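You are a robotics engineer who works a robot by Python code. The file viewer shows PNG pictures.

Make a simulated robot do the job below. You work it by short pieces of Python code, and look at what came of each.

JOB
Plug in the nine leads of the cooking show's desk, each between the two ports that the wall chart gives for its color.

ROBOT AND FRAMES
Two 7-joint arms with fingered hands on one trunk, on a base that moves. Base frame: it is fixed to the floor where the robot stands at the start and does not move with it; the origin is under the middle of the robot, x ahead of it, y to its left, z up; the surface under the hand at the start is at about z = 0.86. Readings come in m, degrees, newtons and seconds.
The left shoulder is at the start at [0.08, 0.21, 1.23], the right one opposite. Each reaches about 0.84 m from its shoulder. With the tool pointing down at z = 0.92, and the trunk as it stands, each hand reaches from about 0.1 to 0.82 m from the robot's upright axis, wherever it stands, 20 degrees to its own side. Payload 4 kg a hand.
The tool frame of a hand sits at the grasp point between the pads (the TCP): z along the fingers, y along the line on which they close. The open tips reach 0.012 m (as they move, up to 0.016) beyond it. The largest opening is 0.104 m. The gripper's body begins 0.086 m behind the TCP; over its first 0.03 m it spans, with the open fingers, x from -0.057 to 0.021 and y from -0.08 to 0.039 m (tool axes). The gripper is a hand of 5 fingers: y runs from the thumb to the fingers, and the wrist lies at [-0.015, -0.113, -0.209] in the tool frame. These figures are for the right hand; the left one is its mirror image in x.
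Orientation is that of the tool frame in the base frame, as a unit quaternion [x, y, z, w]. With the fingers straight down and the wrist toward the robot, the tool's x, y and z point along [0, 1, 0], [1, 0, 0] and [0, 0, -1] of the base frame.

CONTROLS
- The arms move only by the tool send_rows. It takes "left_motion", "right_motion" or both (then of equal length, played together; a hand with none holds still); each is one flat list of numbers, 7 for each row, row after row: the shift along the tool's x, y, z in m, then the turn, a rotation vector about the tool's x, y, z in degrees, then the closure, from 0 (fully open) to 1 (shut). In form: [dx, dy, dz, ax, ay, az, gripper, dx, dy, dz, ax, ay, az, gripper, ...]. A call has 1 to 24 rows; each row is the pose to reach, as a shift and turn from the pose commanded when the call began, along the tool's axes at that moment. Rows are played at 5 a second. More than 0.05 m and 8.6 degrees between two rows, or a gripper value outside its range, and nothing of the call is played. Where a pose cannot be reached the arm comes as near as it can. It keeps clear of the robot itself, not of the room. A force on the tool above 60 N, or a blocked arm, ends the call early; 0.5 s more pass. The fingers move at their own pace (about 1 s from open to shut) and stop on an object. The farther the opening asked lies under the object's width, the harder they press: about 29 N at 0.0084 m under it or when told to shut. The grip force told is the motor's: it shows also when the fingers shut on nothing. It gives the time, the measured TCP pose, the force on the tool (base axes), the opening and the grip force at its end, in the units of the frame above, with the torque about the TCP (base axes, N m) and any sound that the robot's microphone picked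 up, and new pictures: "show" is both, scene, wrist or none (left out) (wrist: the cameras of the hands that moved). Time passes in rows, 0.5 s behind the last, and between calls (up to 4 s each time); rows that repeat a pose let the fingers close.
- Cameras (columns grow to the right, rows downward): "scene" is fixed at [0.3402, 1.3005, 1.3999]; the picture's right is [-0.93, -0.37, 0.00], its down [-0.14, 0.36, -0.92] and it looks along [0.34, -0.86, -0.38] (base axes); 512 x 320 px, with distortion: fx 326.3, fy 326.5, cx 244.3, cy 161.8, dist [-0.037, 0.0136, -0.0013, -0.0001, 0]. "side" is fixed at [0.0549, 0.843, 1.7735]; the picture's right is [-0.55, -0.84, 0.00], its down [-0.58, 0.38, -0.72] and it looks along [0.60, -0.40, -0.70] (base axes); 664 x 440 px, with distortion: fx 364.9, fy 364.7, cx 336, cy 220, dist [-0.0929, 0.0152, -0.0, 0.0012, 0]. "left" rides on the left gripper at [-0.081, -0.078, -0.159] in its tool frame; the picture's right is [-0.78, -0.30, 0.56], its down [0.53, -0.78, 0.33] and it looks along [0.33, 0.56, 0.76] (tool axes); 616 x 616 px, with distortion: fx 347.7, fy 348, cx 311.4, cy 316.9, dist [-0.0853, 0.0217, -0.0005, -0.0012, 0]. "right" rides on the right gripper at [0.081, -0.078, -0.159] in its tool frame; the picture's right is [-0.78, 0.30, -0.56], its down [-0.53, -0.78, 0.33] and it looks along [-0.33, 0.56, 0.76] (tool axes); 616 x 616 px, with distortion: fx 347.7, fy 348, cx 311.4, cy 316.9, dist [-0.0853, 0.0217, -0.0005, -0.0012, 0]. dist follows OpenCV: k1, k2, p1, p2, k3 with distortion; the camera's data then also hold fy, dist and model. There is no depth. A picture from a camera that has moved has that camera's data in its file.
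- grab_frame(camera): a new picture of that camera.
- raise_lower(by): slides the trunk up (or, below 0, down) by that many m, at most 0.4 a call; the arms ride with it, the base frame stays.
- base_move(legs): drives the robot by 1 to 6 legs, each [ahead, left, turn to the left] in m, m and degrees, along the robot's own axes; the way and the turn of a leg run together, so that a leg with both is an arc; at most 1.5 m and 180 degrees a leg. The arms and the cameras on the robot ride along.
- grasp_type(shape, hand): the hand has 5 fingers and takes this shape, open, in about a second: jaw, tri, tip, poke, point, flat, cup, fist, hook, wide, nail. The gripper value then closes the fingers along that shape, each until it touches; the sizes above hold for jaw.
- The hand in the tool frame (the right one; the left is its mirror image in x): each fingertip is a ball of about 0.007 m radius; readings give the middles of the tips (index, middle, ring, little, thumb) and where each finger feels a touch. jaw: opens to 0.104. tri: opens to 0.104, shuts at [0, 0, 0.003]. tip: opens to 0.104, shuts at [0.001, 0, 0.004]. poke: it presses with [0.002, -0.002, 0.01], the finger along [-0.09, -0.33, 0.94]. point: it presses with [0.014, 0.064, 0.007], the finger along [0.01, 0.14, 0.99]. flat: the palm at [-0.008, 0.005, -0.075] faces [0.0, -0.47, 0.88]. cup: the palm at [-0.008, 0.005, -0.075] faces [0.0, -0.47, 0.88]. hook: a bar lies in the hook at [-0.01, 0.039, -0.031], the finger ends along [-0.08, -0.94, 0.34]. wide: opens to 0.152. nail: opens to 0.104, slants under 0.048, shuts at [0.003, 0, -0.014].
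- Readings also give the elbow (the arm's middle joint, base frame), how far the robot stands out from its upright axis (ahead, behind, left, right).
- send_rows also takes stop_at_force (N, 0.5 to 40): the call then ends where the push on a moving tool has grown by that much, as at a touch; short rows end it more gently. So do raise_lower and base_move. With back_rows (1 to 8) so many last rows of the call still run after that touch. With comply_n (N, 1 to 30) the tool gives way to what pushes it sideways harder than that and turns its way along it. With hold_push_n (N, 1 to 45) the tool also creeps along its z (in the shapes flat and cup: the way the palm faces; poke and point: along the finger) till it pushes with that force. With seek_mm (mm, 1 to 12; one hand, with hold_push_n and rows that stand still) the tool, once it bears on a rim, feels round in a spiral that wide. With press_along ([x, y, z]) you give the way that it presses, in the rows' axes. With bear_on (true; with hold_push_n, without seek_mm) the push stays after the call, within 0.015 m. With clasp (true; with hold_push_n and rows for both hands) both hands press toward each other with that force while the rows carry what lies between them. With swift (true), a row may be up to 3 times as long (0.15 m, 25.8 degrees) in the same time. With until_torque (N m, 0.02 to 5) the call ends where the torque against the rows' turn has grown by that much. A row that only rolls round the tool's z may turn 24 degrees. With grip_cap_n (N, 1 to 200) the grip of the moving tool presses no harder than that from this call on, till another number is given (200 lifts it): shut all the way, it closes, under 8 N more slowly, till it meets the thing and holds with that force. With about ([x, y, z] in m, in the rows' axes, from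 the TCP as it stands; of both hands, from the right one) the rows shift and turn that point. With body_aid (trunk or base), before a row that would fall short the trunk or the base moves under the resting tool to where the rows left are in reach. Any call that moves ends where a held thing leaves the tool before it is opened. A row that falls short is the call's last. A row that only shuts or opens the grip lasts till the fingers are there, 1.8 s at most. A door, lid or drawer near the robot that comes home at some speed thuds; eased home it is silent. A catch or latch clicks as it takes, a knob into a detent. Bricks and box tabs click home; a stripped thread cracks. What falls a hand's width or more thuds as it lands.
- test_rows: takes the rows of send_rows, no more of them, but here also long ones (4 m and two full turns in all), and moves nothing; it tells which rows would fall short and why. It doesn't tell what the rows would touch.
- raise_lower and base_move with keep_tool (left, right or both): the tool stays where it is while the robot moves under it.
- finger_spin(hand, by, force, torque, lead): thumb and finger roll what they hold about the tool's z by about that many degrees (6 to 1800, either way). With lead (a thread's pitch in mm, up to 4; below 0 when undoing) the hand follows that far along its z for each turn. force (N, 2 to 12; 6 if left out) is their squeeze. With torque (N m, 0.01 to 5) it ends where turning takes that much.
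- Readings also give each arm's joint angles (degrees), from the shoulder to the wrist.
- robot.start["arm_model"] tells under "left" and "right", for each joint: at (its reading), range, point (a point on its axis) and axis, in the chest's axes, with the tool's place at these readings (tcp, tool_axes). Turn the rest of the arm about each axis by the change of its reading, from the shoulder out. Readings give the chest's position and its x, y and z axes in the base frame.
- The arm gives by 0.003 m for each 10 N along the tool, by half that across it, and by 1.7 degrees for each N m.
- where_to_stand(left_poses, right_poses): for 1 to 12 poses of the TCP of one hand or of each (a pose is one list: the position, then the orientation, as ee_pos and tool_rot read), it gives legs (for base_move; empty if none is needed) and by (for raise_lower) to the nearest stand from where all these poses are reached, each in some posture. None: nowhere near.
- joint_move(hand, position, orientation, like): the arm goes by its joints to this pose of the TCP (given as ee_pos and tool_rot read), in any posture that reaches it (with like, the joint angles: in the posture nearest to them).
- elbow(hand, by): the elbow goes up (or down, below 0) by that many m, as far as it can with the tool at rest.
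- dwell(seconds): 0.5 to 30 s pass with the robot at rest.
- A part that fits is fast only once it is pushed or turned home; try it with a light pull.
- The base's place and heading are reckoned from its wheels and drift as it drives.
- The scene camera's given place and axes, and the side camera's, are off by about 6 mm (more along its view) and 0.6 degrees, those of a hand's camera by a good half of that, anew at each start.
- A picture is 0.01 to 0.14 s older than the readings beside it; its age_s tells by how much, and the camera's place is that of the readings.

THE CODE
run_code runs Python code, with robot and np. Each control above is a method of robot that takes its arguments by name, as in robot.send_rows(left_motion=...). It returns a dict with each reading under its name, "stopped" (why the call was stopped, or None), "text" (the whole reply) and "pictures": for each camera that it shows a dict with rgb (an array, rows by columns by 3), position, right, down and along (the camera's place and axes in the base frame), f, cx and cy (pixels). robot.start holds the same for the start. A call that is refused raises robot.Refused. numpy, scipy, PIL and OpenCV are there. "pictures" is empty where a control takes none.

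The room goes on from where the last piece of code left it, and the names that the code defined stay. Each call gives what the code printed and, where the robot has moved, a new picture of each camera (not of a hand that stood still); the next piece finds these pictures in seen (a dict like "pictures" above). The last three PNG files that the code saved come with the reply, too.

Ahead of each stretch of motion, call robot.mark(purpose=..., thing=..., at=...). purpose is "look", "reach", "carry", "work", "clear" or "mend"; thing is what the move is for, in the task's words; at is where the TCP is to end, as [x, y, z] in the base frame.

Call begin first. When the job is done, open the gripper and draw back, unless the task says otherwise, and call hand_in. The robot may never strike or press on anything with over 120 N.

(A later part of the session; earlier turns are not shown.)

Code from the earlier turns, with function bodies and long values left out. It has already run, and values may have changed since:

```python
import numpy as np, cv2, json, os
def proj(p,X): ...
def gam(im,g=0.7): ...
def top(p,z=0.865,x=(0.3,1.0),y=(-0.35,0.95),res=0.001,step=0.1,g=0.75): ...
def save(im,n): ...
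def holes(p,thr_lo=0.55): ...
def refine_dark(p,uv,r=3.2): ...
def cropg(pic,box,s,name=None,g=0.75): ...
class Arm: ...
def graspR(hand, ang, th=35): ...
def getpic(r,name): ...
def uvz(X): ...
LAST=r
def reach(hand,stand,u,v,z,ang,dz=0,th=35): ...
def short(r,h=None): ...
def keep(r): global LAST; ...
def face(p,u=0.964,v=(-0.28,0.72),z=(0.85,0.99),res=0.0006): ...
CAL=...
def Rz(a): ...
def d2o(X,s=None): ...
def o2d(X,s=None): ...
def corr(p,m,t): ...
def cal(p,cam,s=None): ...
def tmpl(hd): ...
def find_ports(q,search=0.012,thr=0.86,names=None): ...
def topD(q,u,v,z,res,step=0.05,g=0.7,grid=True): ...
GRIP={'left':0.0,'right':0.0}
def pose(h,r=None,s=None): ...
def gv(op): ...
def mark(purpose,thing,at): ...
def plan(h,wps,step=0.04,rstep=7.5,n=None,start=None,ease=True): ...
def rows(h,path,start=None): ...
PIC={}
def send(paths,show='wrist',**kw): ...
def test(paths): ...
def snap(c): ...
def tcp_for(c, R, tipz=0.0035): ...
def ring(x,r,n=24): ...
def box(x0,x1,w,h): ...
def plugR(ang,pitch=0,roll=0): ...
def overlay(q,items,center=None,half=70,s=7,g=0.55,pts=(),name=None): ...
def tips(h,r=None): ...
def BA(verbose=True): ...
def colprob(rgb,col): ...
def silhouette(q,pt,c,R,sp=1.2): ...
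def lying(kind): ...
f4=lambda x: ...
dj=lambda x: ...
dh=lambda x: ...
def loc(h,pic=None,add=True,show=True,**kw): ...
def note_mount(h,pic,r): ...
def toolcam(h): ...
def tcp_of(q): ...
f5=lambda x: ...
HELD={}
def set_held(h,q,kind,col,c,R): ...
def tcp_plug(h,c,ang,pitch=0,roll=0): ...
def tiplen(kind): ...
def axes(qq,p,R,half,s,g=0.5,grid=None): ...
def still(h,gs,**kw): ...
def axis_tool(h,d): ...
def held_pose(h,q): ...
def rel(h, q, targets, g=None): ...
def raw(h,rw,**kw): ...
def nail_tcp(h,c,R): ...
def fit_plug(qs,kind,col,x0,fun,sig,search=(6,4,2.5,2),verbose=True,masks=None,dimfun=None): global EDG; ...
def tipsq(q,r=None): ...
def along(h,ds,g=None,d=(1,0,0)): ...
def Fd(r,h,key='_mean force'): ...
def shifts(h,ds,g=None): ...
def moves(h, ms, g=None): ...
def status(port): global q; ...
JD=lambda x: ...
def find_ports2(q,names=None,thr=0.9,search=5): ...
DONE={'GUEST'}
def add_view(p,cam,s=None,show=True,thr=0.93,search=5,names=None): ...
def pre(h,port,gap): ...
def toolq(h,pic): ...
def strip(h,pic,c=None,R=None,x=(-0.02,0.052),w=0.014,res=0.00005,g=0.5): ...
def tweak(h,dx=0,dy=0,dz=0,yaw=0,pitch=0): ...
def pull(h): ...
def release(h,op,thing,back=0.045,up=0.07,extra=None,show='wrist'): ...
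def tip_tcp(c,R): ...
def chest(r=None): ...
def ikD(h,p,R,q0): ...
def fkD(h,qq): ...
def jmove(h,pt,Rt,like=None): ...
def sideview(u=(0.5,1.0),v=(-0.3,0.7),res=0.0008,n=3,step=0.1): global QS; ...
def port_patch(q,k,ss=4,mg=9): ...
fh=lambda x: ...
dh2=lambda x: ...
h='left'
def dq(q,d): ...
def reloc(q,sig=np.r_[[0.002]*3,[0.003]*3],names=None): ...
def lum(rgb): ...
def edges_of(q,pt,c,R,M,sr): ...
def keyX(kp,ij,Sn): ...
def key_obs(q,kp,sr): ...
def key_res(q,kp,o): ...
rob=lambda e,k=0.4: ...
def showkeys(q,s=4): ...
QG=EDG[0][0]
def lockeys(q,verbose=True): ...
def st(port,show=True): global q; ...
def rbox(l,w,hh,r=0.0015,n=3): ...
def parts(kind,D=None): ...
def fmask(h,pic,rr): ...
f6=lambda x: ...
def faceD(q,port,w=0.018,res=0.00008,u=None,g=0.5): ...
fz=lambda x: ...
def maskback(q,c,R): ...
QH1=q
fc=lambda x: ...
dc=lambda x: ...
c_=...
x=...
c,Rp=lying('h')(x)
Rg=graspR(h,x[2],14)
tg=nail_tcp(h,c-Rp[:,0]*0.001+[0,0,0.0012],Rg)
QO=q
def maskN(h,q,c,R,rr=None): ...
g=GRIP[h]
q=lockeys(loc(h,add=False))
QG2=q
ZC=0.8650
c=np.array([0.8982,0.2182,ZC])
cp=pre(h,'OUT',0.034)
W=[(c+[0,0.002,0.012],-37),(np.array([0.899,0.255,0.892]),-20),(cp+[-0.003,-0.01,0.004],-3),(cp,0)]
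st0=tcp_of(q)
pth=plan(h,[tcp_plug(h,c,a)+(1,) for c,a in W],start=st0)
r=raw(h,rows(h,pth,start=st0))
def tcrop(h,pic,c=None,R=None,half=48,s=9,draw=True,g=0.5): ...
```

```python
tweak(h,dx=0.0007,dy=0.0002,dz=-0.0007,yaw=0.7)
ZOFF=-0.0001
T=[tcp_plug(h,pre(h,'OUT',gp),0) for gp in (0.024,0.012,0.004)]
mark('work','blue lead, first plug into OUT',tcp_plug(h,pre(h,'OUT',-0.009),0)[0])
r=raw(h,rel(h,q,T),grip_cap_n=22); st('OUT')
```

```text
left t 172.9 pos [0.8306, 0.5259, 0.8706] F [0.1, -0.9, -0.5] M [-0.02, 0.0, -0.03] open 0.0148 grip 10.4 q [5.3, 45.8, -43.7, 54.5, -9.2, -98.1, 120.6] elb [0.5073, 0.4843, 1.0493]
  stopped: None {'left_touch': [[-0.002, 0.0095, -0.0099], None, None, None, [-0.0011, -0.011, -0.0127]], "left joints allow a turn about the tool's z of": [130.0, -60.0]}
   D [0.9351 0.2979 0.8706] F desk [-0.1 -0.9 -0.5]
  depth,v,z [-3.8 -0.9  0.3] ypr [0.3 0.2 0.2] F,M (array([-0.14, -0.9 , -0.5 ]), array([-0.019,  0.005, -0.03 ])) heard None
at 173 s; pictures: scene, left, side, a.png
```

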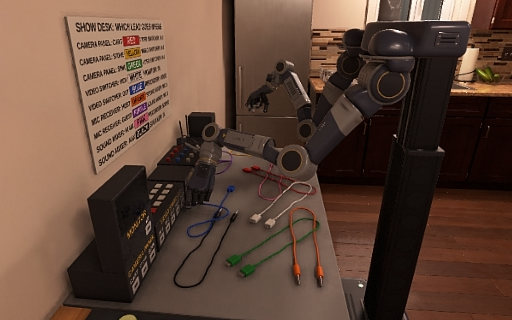

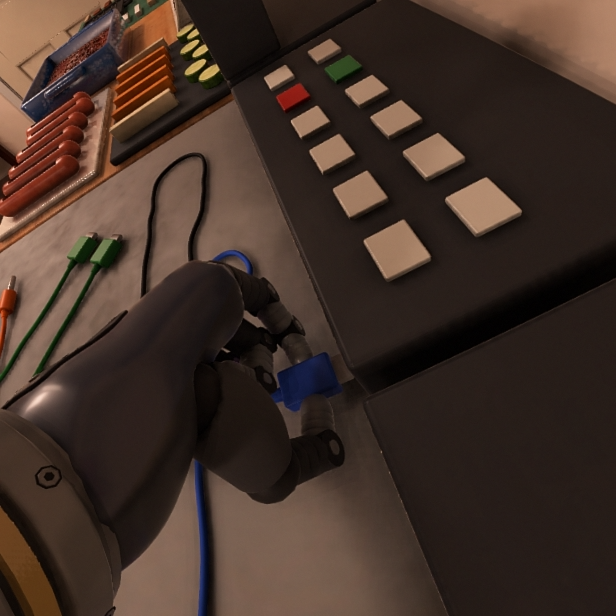

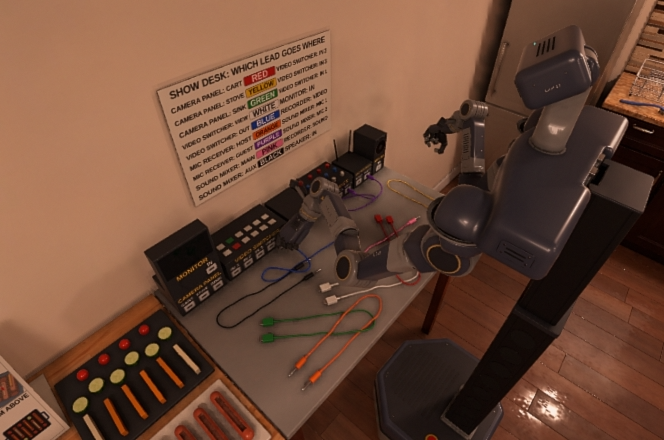

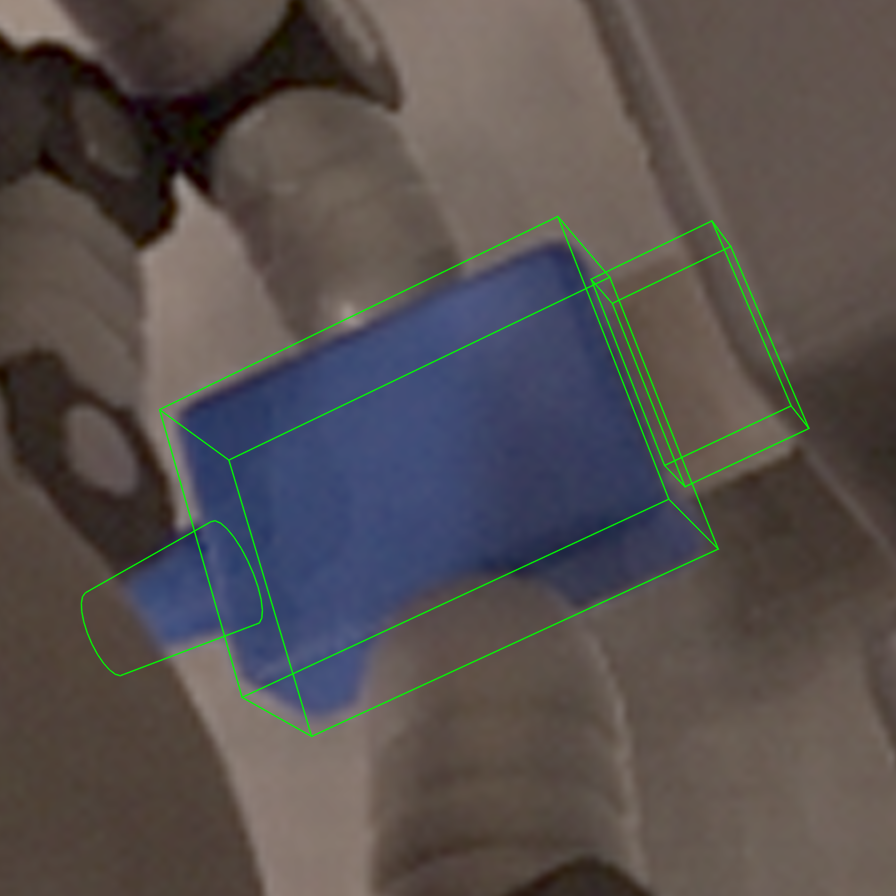

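```python
QD=q
r=raw(h,shifts(h,[[0.001,0.0007,0],[0.003,0.0007,0],[0.005,0.0007,0],[0.007,0.0007,0],[0.009,0.0007,0],[0.011,0.0007,0],[0.013,0.0007,0]]),stop_at_force=3); st('OUT')
```

```text
left t 174.6 pos [0.8372, 0.5285, 0.8703] F [0.4, -1.8, 1.1] M [0.03, 0.01, -0.02] open 0.0147 grip 15.6 q [4.8, 46.7, -43.3, 52.6, -9.1, -97.0, 120.5] elb [0.5138, 0.4825, 1.0531]
  stopped: stopped in row 6 (left hand): the force on the tool changed by as much as was asked; the commanded pose now lies on the row's line, as far along as the tool got {'left_touch': [[0.0, 0.0098, -0.0087], None, None, None, [-0.001, -0.011, -0.0106]], "left joints allow a turn about the tool's z of": [130.0, -60.0], 'stopped in row 6 (left hand)': "the force on the tool changed by as much as was asked; the commanded pose now lies on the row's line, as far along as the tool got"}
   D [0.9422 0.2987 0.8703] F desk [-0.1 -1.8  1.1]
  depth,v,z [2.8 0.2 0.2] ypr [ 0.2 -0.   0.2] F,M (array([-0.08, -1.84,  1.1 ]), array([ 0.032,  0.002, -0.02 ])) heard None
at 175 s; pictures: scene, left, side, a.png
```

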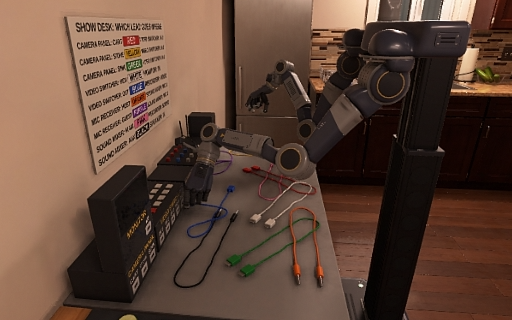

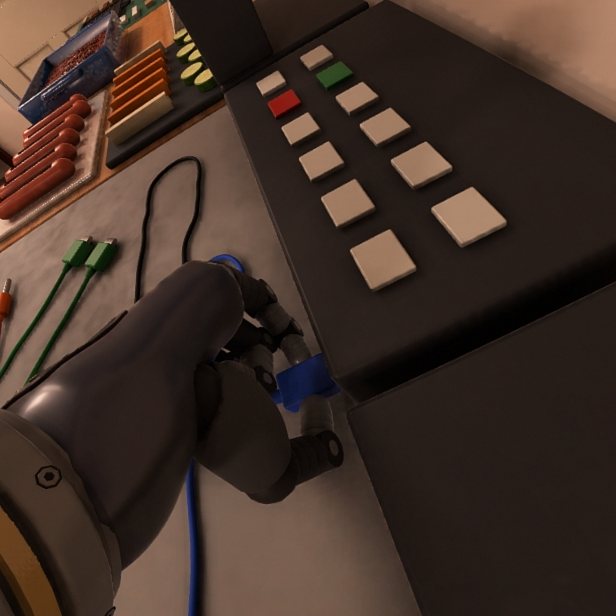

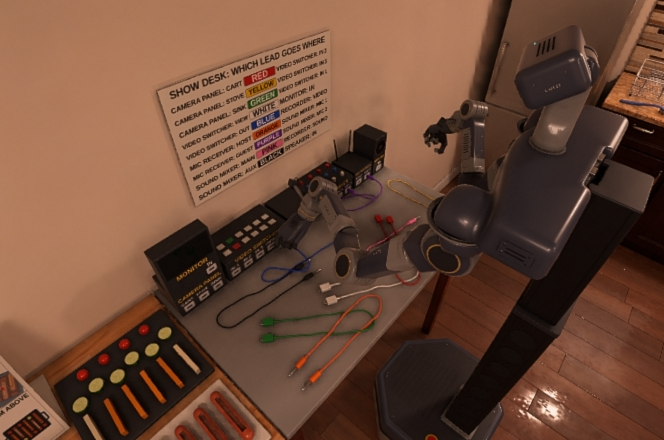

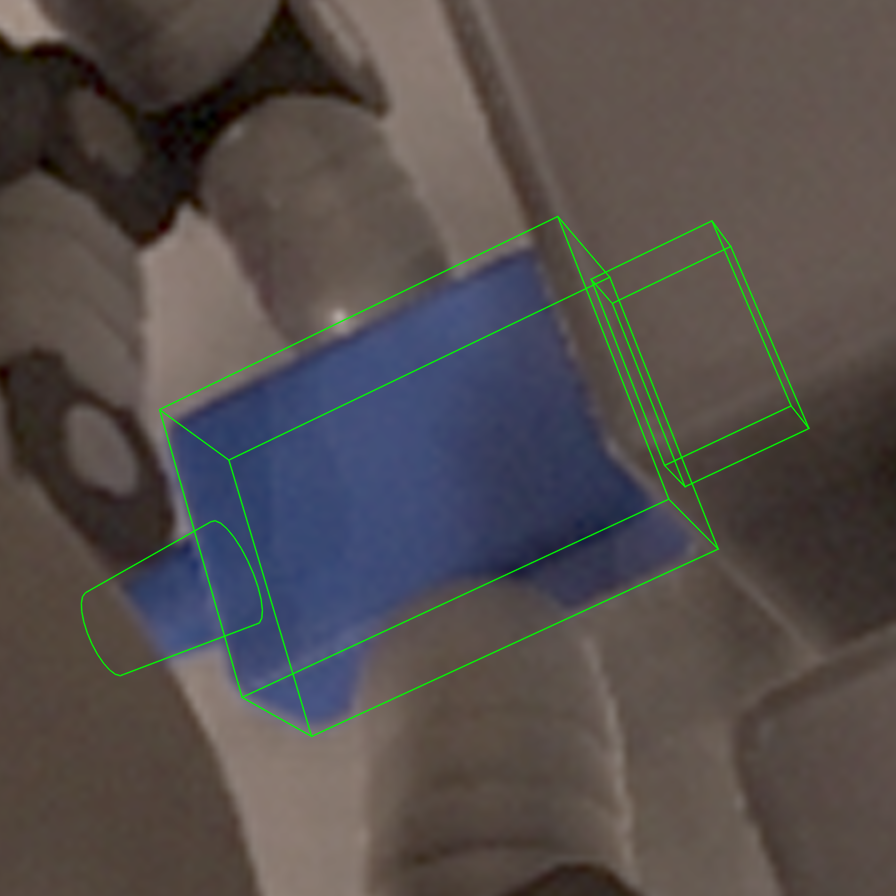

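```python
r=raw(h,shifts(h,[[0,-0.0004,0.0002]]*9),hold_push_n=15,press_along=axis_tool(h,[1,0,0]),grip_cap_n=24); st('OUT')
```

```text
left t 176.5 pos [0.8434, 0.5297, 0.8701] F [-12.7, -4.5, -0.2] M [0.15, -0.11, -0.02] open 0.0147 grip 23.5 q [3.2, 48.7, -42.6, 48.2, -8.3, -95.5, 120.6] elb [0.522, 0.4798, 1.0611]
  stopped: None {'left_mean force': [-8.95, -2.92, -0.09], 'left_touch': [[0.0006, 0.0101, -0.0084], None, None, None, [0.0012, -0.0113, -0.012]], 'right_mean force': [0.01, 0.08, -0.03], "left joints allow a turn about the tool's z of": [210.0, -40.0]}
   D [0.9485 0.2983 0.8701] F desk [-13.4  -1.1  -0.2]
  depth,v,z [ 9.6  0.2 -0.9] ypr [0.4 0.5 0.4] F,M (array([-9.4 , -0.51, -0.09]), array([ 0.117, -0.145, -0.02 ])) heard None
at 177 s; pictures: scene, left, side, a.png
```

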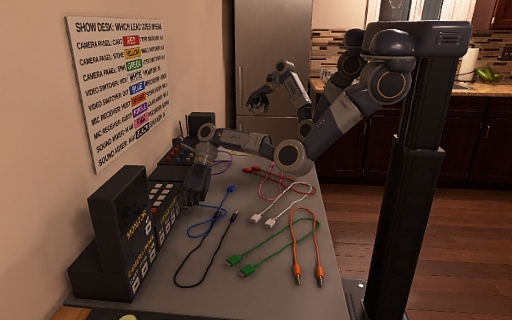

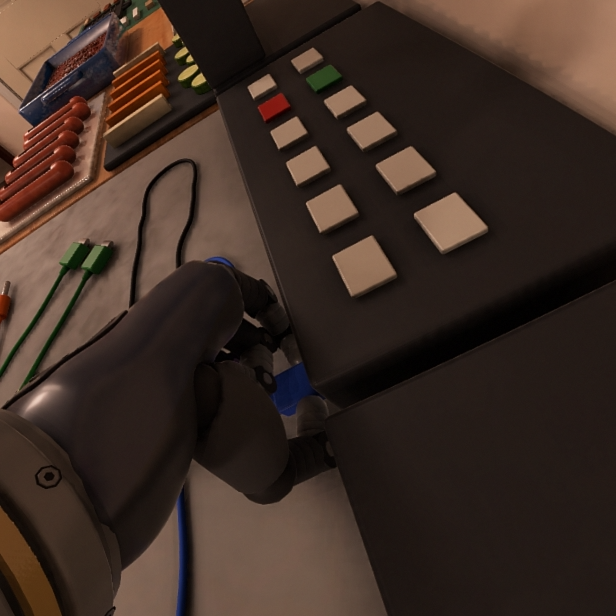

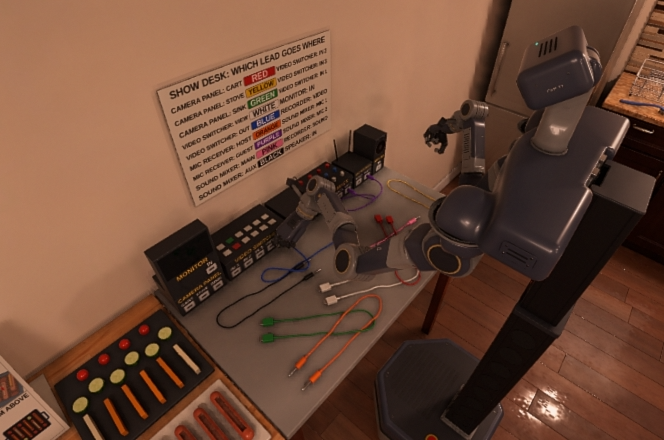

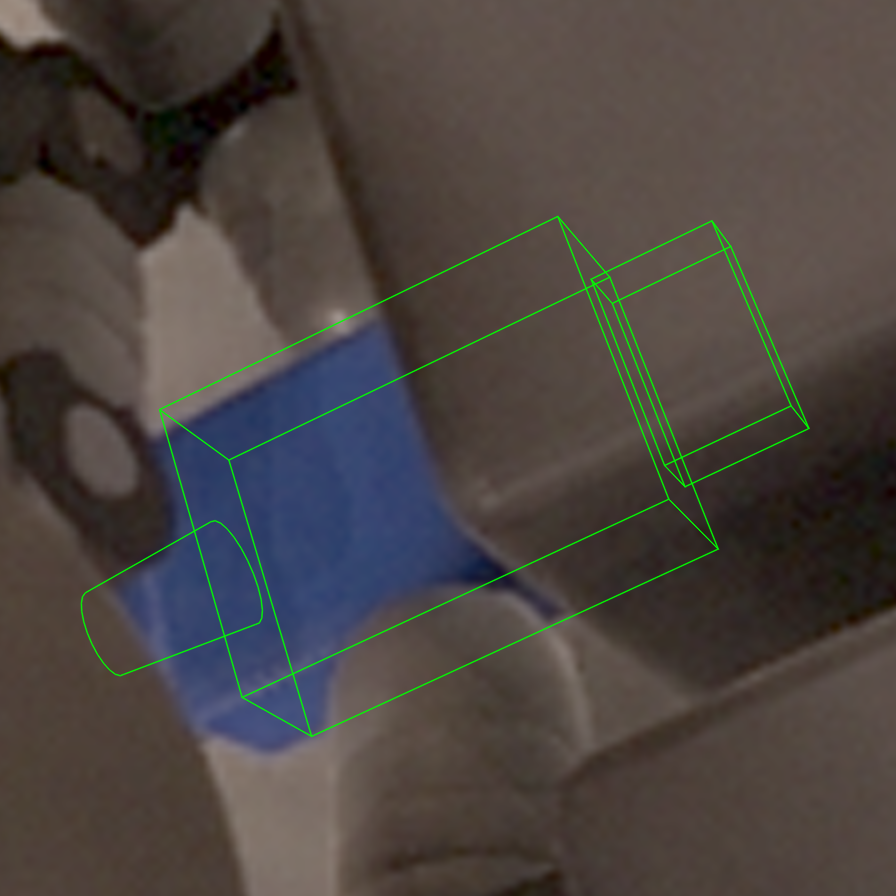

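```python
r=raw(h,shifts(h,[[0,-0.0004,0.0003]]*8),hold_push_n=19,press_along=axis_tool(h,[1,0,0]),grip_cap_n=28); st('OUT')
```

```text
left t 178.3 pos [0.8488, 0.5311, 0.8697] F [-17.1, -6.8, 2.5] M [0.13, -0.15, 0.06] open 0.014 grip 27.5 q [2.4, 49.9, -42.1, 45.9, -7.9, -94.6, 120.7] elb [0.5275, 0.4782, 1.0644]
  stopped: None {'left_mean force': [-14.09, -4.67, 0.77], 'left_touch': [[0.0003, 0.0099, -0.0084], None, None, None, [0.0019, -0.0103, -0.012]], 'right_mean force': [0.05, 0.01, -0.24], "left joints allow a turn about the tool's z of": [200.0, -40.0], 'heard': 'snap'}
   D [0.9541 0.2982 0.8697] F desk [-18.3  -2.2   2.5]
  depth,v,z [14.5 -0.1 -0.2] ypr [0.6 0.5 0.3] F,M (array([-14.82,  -0.88,   0.77]), array([ 0.087, -0.178,  0.06 ])) heard snap
at 178 s; pictures: scene, left, side, a.png
```

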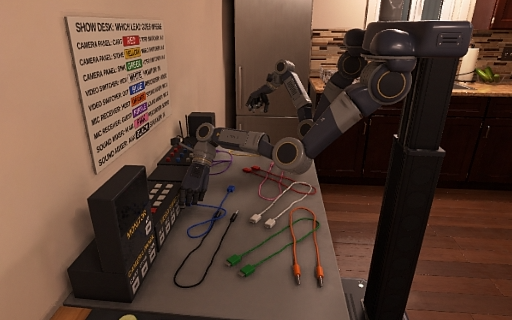

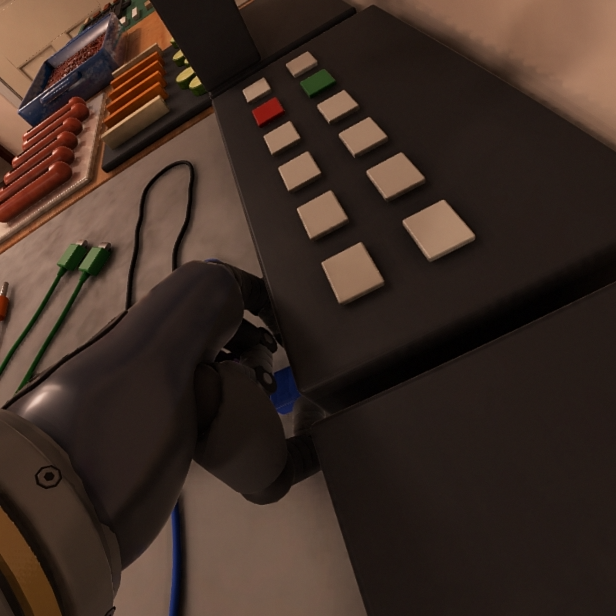

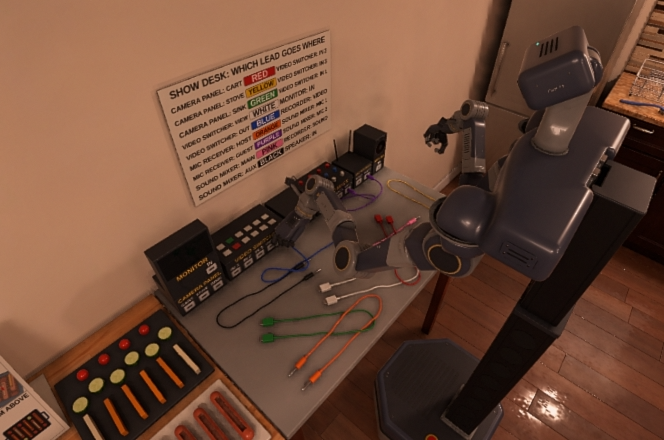

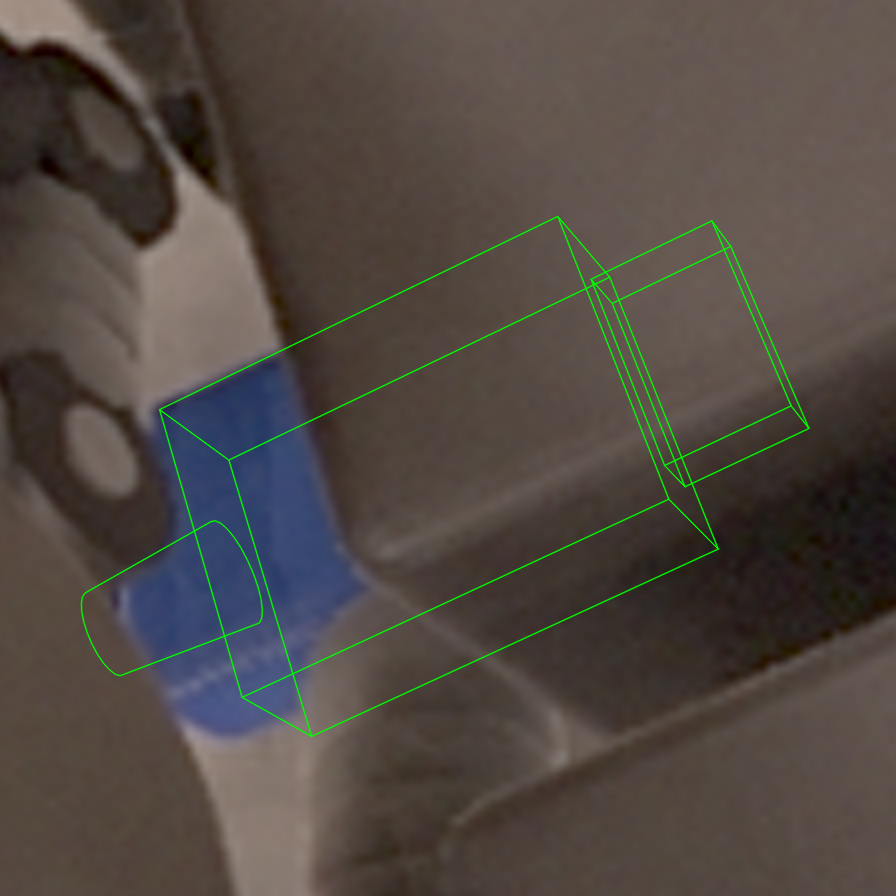

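```python
r=pull(h); st('OUT'); DONE.add('OUT'); print(r['left_fingertips'])
cs=pre(h,'OUT',-0.0088); overlay(q,[('h',cs,np.eye(3))],half=56,s=8,name='b.png',pts=tipsq(q))
```

```text
left t 179.8 pos [0.8464, 0.5295, 0.8705] F [3.9, -1.5, -1.9] M [0.09, 0.09, -0.04] open 0.0133 grip 27.8 q [3.5, 48.1, -42.5, 49.8, -8.9, -95.9, 120.3] elb [0.5169, 0.4798, 1.0589]
  stopped: None {'left_mean force': [1.44, -1.14, -0.53], 'left_touch': [[-0.0011, 0.0086, -0.0101], None, None, None, [-0.0029, -0.0115, -0.0128]], 'right_mean force': [0.1, 0.33, 0.05], "left joints allow a turn about the tool's z of": [220.0, -50.0]}
   D [0.9513 0.2973 0.8705] F desk [ 3.4 -2.5 -1.9]
pull [ 3.38 -2.46 -1.9 ] moved mm -2.7
  depth,v,z [11.2 -1.3  0.1] ypr [-0.1  0.2  0.4] F,M (array([ 1.1 , -1.47, -0.53]), array([ 0.11 ,  0.064, -0.04 ])) heard None
[[-0.0028, 0.0141, -0.0126], [0.0086, -0.002, -0.059], [0.0253, -0.0038, -0.0661], [0.0369, -0.0061, -0.0722], [-0.0029, -0.0164, -0.0145]]
crop origin 247 325 scale 8
at 180 s; pictures: scene, side, a.png, b.png
```

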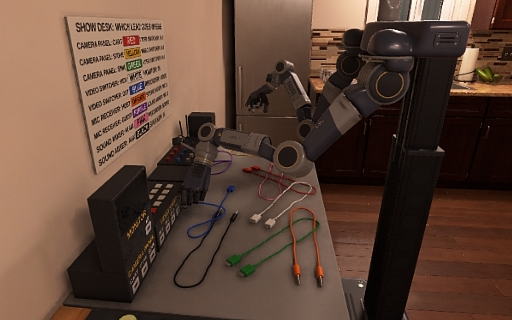

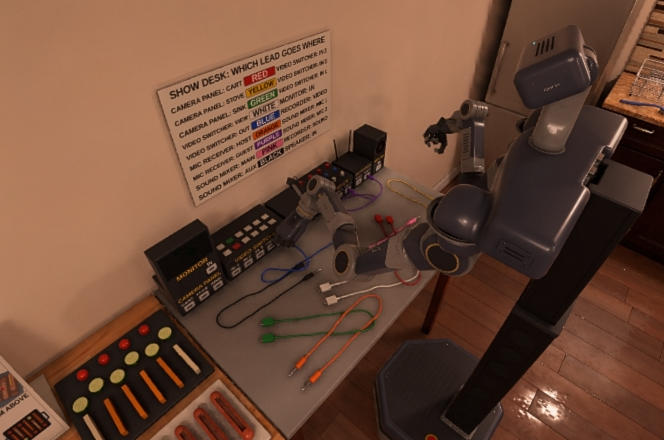

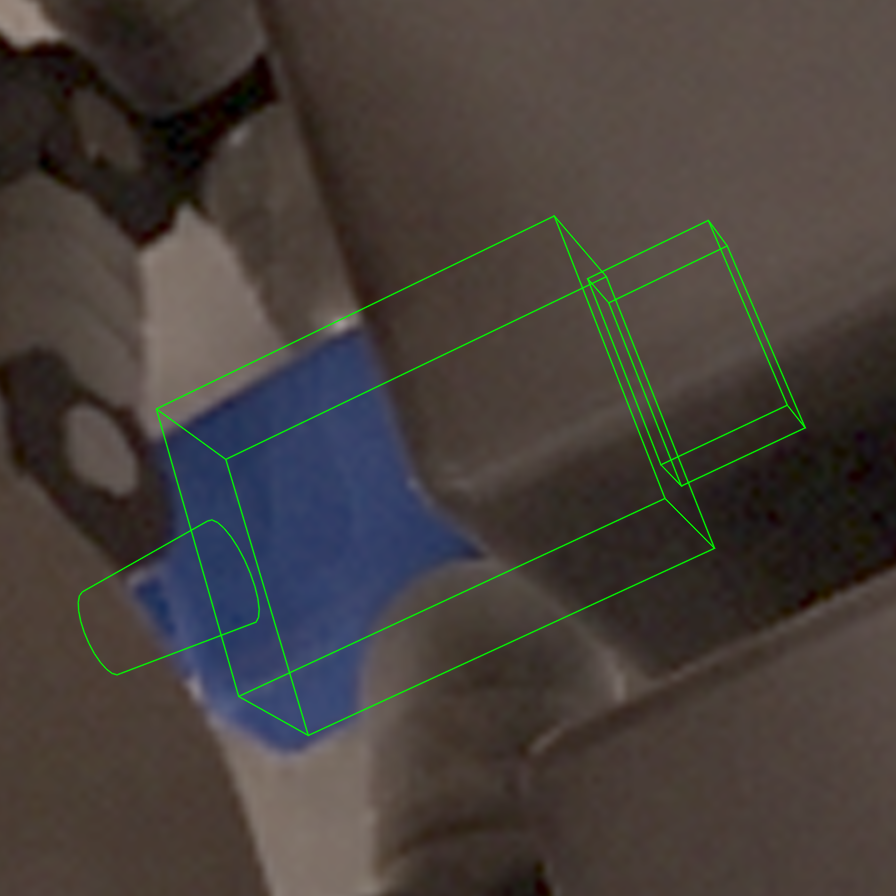

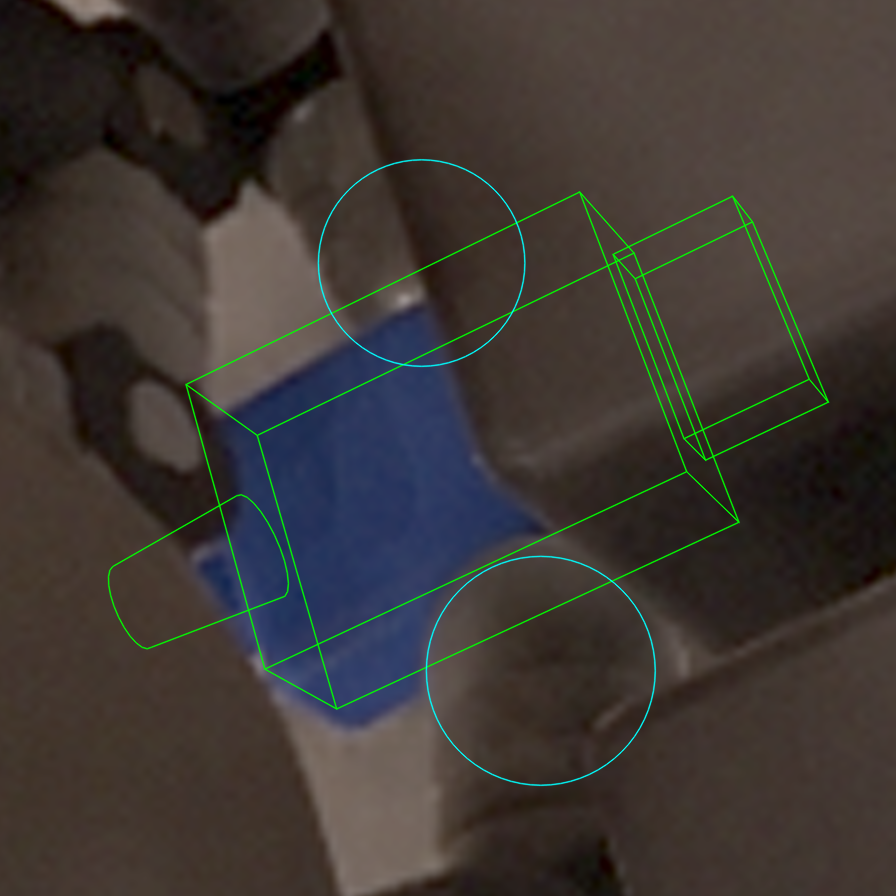

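```python
r=release(h,0.032,'blue lead, first plug',back=0.075,up=0.05)
q=lockeys(loc(h)); QS1=q
x=fit_plug(q,'r','blue',list(cs[:2])+[0,cs[2]],f4,[0.003,0.003,5,0.0001],masks=[maskN(h,q,cs,np.eye(3))],search=(5,3,2,2)); print((x[:2]-cs[:2])*1e3)
overlay(q,[('h',cs,np.eye(3))],half=56,s=8,name='a.png',pts=[(CAL['port']['OUT'],0.0005)])
save(sideview(),'b.png')
```

```text
left t 183.3 pos [0.772, 0.5102, 0.921] F [0.1, -0.9, -0.2] M [-0.01, 0.03, -0.01] open 0.0325 grip 0.0 q [10.8, 38.2, -44.5, 77.8, -14.5, -112.4, 115.6] elb [0.4701, 0.4877, 1.0251]
  stopped: None {"left joints allow a turn about the tool's z of": [300.0, -10.0]}
   D [0.8745 0.2979 0.921 ] err mm [-1.9  0.6  0.5] deg [-0.4 -0.4  0.5] rows 6
left 1 SINK(-0.7,-0.4|0.98) IN1(-0.6,-0.4|0.98) IN2(-0.6,-0.5|0.98) IN3(-0.6,-0.5|0.98) VIEW(-0.6,-0.5|0.97) VIDEO(0.0,0.1|0.95)
   view shift mm [ 0.2 -0.  -1. ] deg [0.04 0.01 0.03]
   keys n 849 med 0.16 shift mm [ 0.4 -0.2  0.8] [-0.05 -0.02 -0.08]
blue fit [0.9488 0.2966 3.274  0.8829] n 99 inl 98 med px 0.25
[-0.3247 -0.545 ]
crop origin 385 299 scale 8
at 183 s; pictures: scene, left, side, a.png, b.png
```

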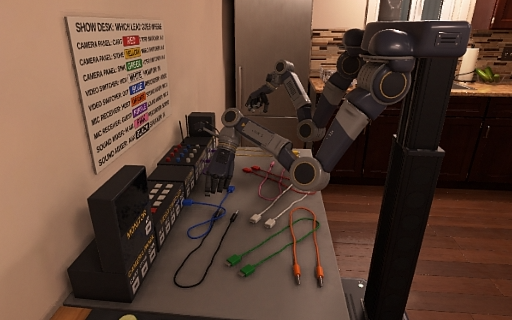

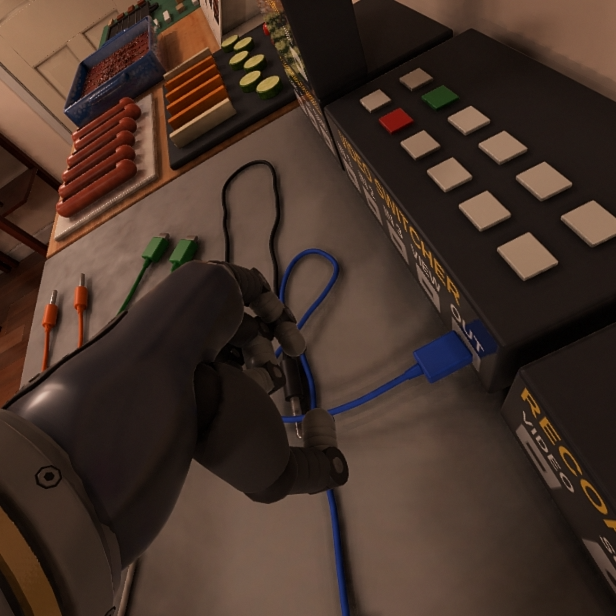

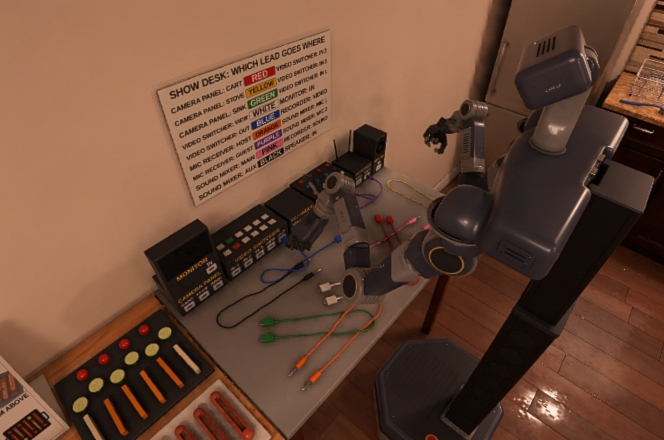

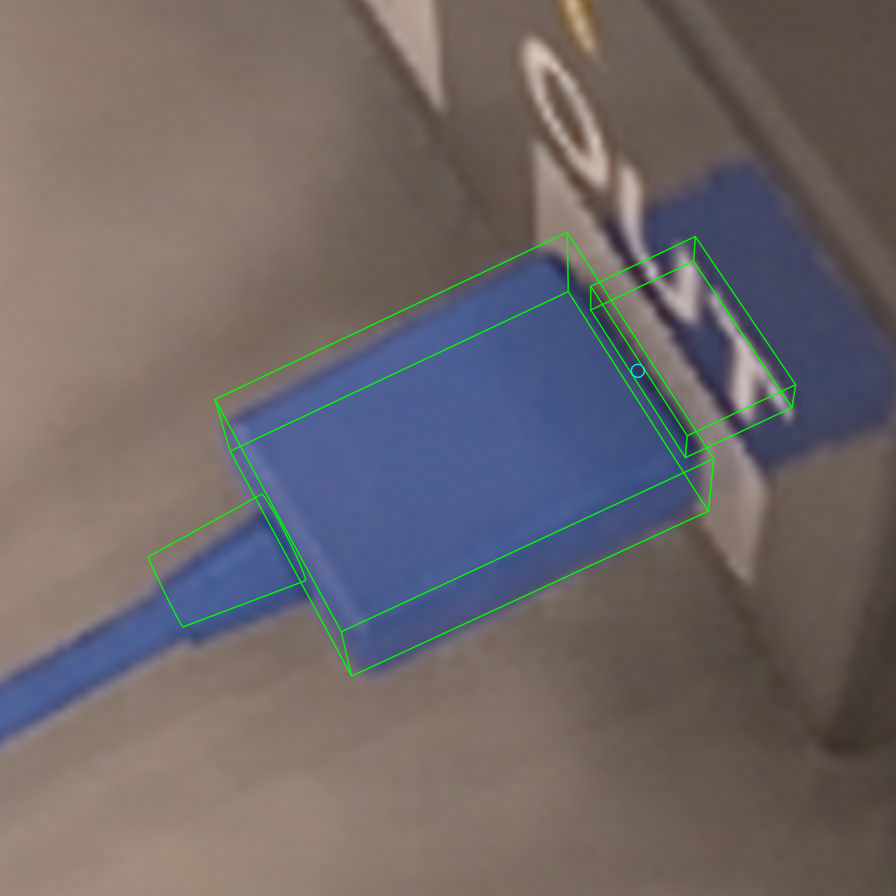

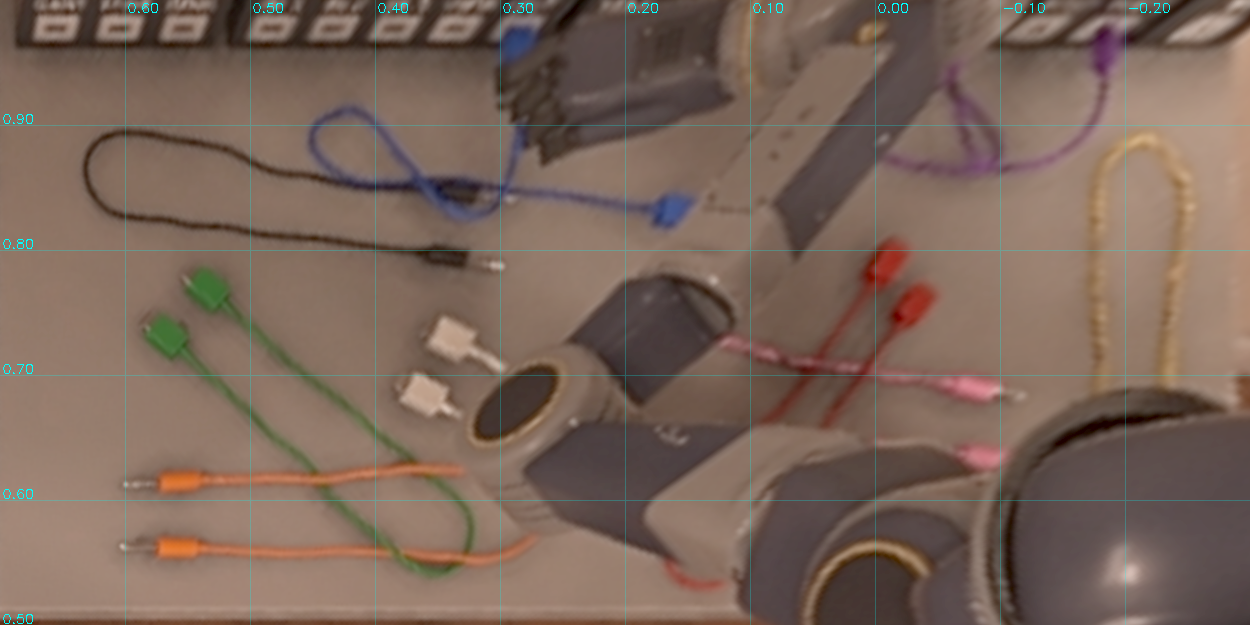

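```python
def ntg(h,x,kind,back=0.002,th=14):
    c=np.array([x[0],x[1],0.8666]); return nail_tcp(h,c-plugR(x[2])[:,0]*back,graspR(h,x[2],th)),graspR(h,x[2],th)
x0=[0.832,0.163,-95]; tg,Rg=ntg(h,x0,'h')
mark('reach','blue lead, second plug',tg)
g=gv(0.032); p,R=pose(h)
pth=plan(h,[((p+tg)/2+[0,0,0.035],graspR(h,-50,14),g),(tg+[0,0,0.028],Rg,g)])
r=send({h:pth}); note_mount(h,PIC[h],r)
q=lockeys(loc(h))
def lyingF(kind): return lambda x:(np.array([x[0],x[1],0.8664 if kind=='j' else ZC]),plugR(x[2]))
def findplug(h,q,kind,col,x0,sig=(0.006,0.006,6),name='a.png'):
    f=lyingF(kind); k2='r' if kind=='h' else 'j'
    x=fit_plug(q,k2,col,x0,f,sig,search=(9,6,4),verbose=False,masks=[fmask(h,q,LAST)])
    c,R=f(x); x=fit_plug(q,k2,col,x,f,sig,search=(3,2,2),masks=[maskN(h,q,c,R) if kind=='h' else fmask(h,q,LAST)])
    c,R=f(x); overlay(q,[(kind,c,R)],half=70,s=6,pts=tipsq(q),name=name); return x
x=findplug(h,q,'h','blue',x0)
```

```text
left t 186.7 pos [0.7664, 0.3693, 0.8797] F [-0.4, 0.4, 0.1] M [0.0, -0.01, 0.01] open 0.0325 grip 0.1 q [41.9, 24.8, -70.3, 95.7, 17.0, -64.6, 33.1] elb [0.3697, 0.5119, 0.9923]
  stopped: None {"left joints allow a turn about the tool's z of": [190.0, -150.0]}
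   D [0.8327 0.1632 0.8797] err mm [-0.9 -0.3 -0.3] deg [-0.   0.  -0.4] rows 14
left 1 SOUND(0.3,1.7|0.98) MAIN(0.0,1.7|0.98) AUX(-0.4,2.0|0.98) MIC1(-0.5,1.7|0.98) HOST(-1.5,2.4|0.98)
   view shift mm [ 0.  -0.2  1.2] deg [0.08 0.04 0.06]
blue fit [  0.83     0.159  -99.9636] n 75 inl 75 med px 0.31
crop origin 264 324 scale 6
at 187 s; pictures: scene, left, side, a.png
```

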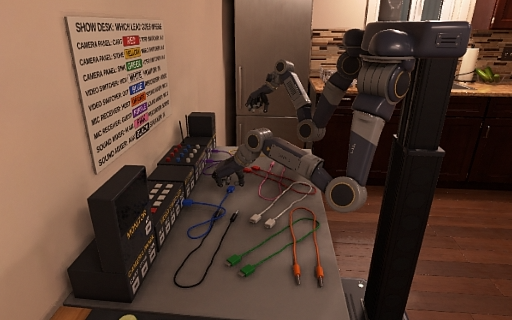

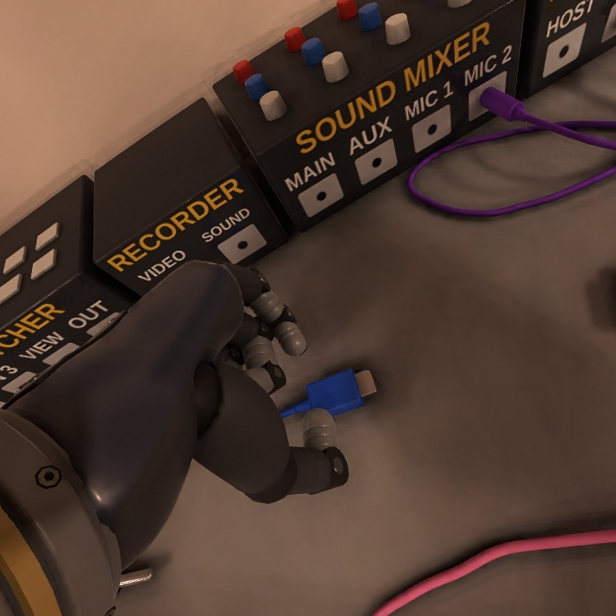

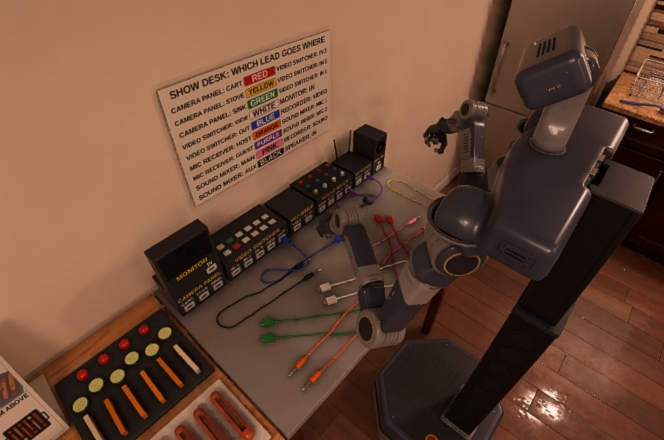

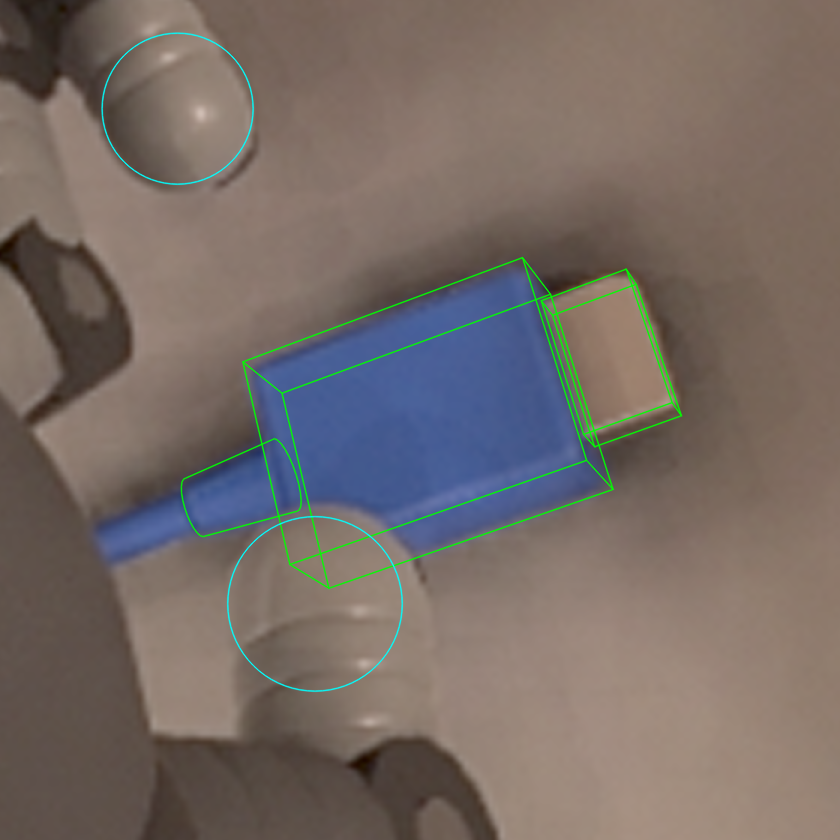

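```python
def grab(h,q,x,kind,col,back=0.002,cap=16,th=14):
    global QG
    tg,Rg=ntg(h,x,kind,back,th); p,R=tcp_of(q); g=GRIP[h]; dz=p[2]-tg[2]
    T=[(tg+[0,0,max(0.6*dz,0.015)],Rg),(tg+[0,0,0.008],Rg),(tg+[0,0,0.003],Rg)]
    raw(h,rel(h,q,T))
    r=still(h,[g,g,1,1,1],hold_push_n=3,press_along=axis_tool(h,[0,0,-1]),grip_cap_n=cap); note_mount(h,PIC[h],r)
    q=loc(h,add=False); q=lockeys(q); QG=q
    f=lyingF(kind); c,R=f(x)
    x2=fit_plug(q,'r' if kind=='h' else 'j',col,x,f,[0.002,0.002,3],search=(4,2.5,2),masks=[maskN(h,q,c,R) if kind=='h' else fmask(h,q,LAST)])
    c,R=f(x2); set_held(h,q,kind,col,c,R); save(tcrop(h,q,half=56 if kind=='h' else 70,s=8 if kind=='h' else 7),'a.png'); return q
q=grab(h,q,x,'h','blue')
```

```text
left t 187.7 pos [0.7656, 0.3663, 0.8537] F [0.1, -0.7, 1.9] M [0.0, 0.06, -0.01] open 0.0325 grip 0.0 q [43.2, 23.7, -71.7, 91.4, 20.1, -59.3, 26.5] elb [0.3639, 0.5106, 0.9914]
  stopped: None {'left_touch': [None, None, None, None, [0.0038, -0.0274, -0.0067]], "left joints allow a turn about the tool's z of": [170.0, -160.0]}
   D [0.8311 0.1605 0.8537] F desk [-0.1 -0.7  1.9]
left t 189.4 pos [0.7659, 0.3648, 0.8525] F [0.0, 0.2, 3.0] M [0.0, 0.01, 0.0] open 0.0162 grip 16.1 q [43.1, 23.7, -71.7, 91.2, 20.0, -59.1, 26.6] elb [0.3664, 0.5077, 0.9888]
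  stopped: None {'left_mean force': [-0.37, 0.26, 2.28], 'left_touch': [[0.0003, 0.0105, -0.0095], None, None, None, [-0.0014, -0.0119, -0.0108]], 'right_mean force': [0.06, 0.26, 0.06], "left joints allow a turn about the tool's z of": [170.0, -170.0]}
   D [0.831  0.159  0.8525] tips [-0.0035, 0.016, -0.014] [-0.0032, -0.017, -0.015]
left 1 VIDEO(0.5,-0.6|0.96) SOUND(0.4,-0.6|0.99) MAIN(0.2,-0.5|0.99) AUX(0.2,-0.4|0.99) MIC1(0.2,-0.5|0.98)
   view shift mm [-0.4  0.3  0.1] deg [-0.02 -0.03  0.01]
blue fit [   0.8308    0.1582 -101.5768] n 27 inl 18 med px 0.42
in hand: centre [ -4.2  -0.7 -11.3] skew yaw,pitch(-up),roll [-1.8 -0.1 -0. ]
at 189 s; pictures: scene, left, side, a.png
```

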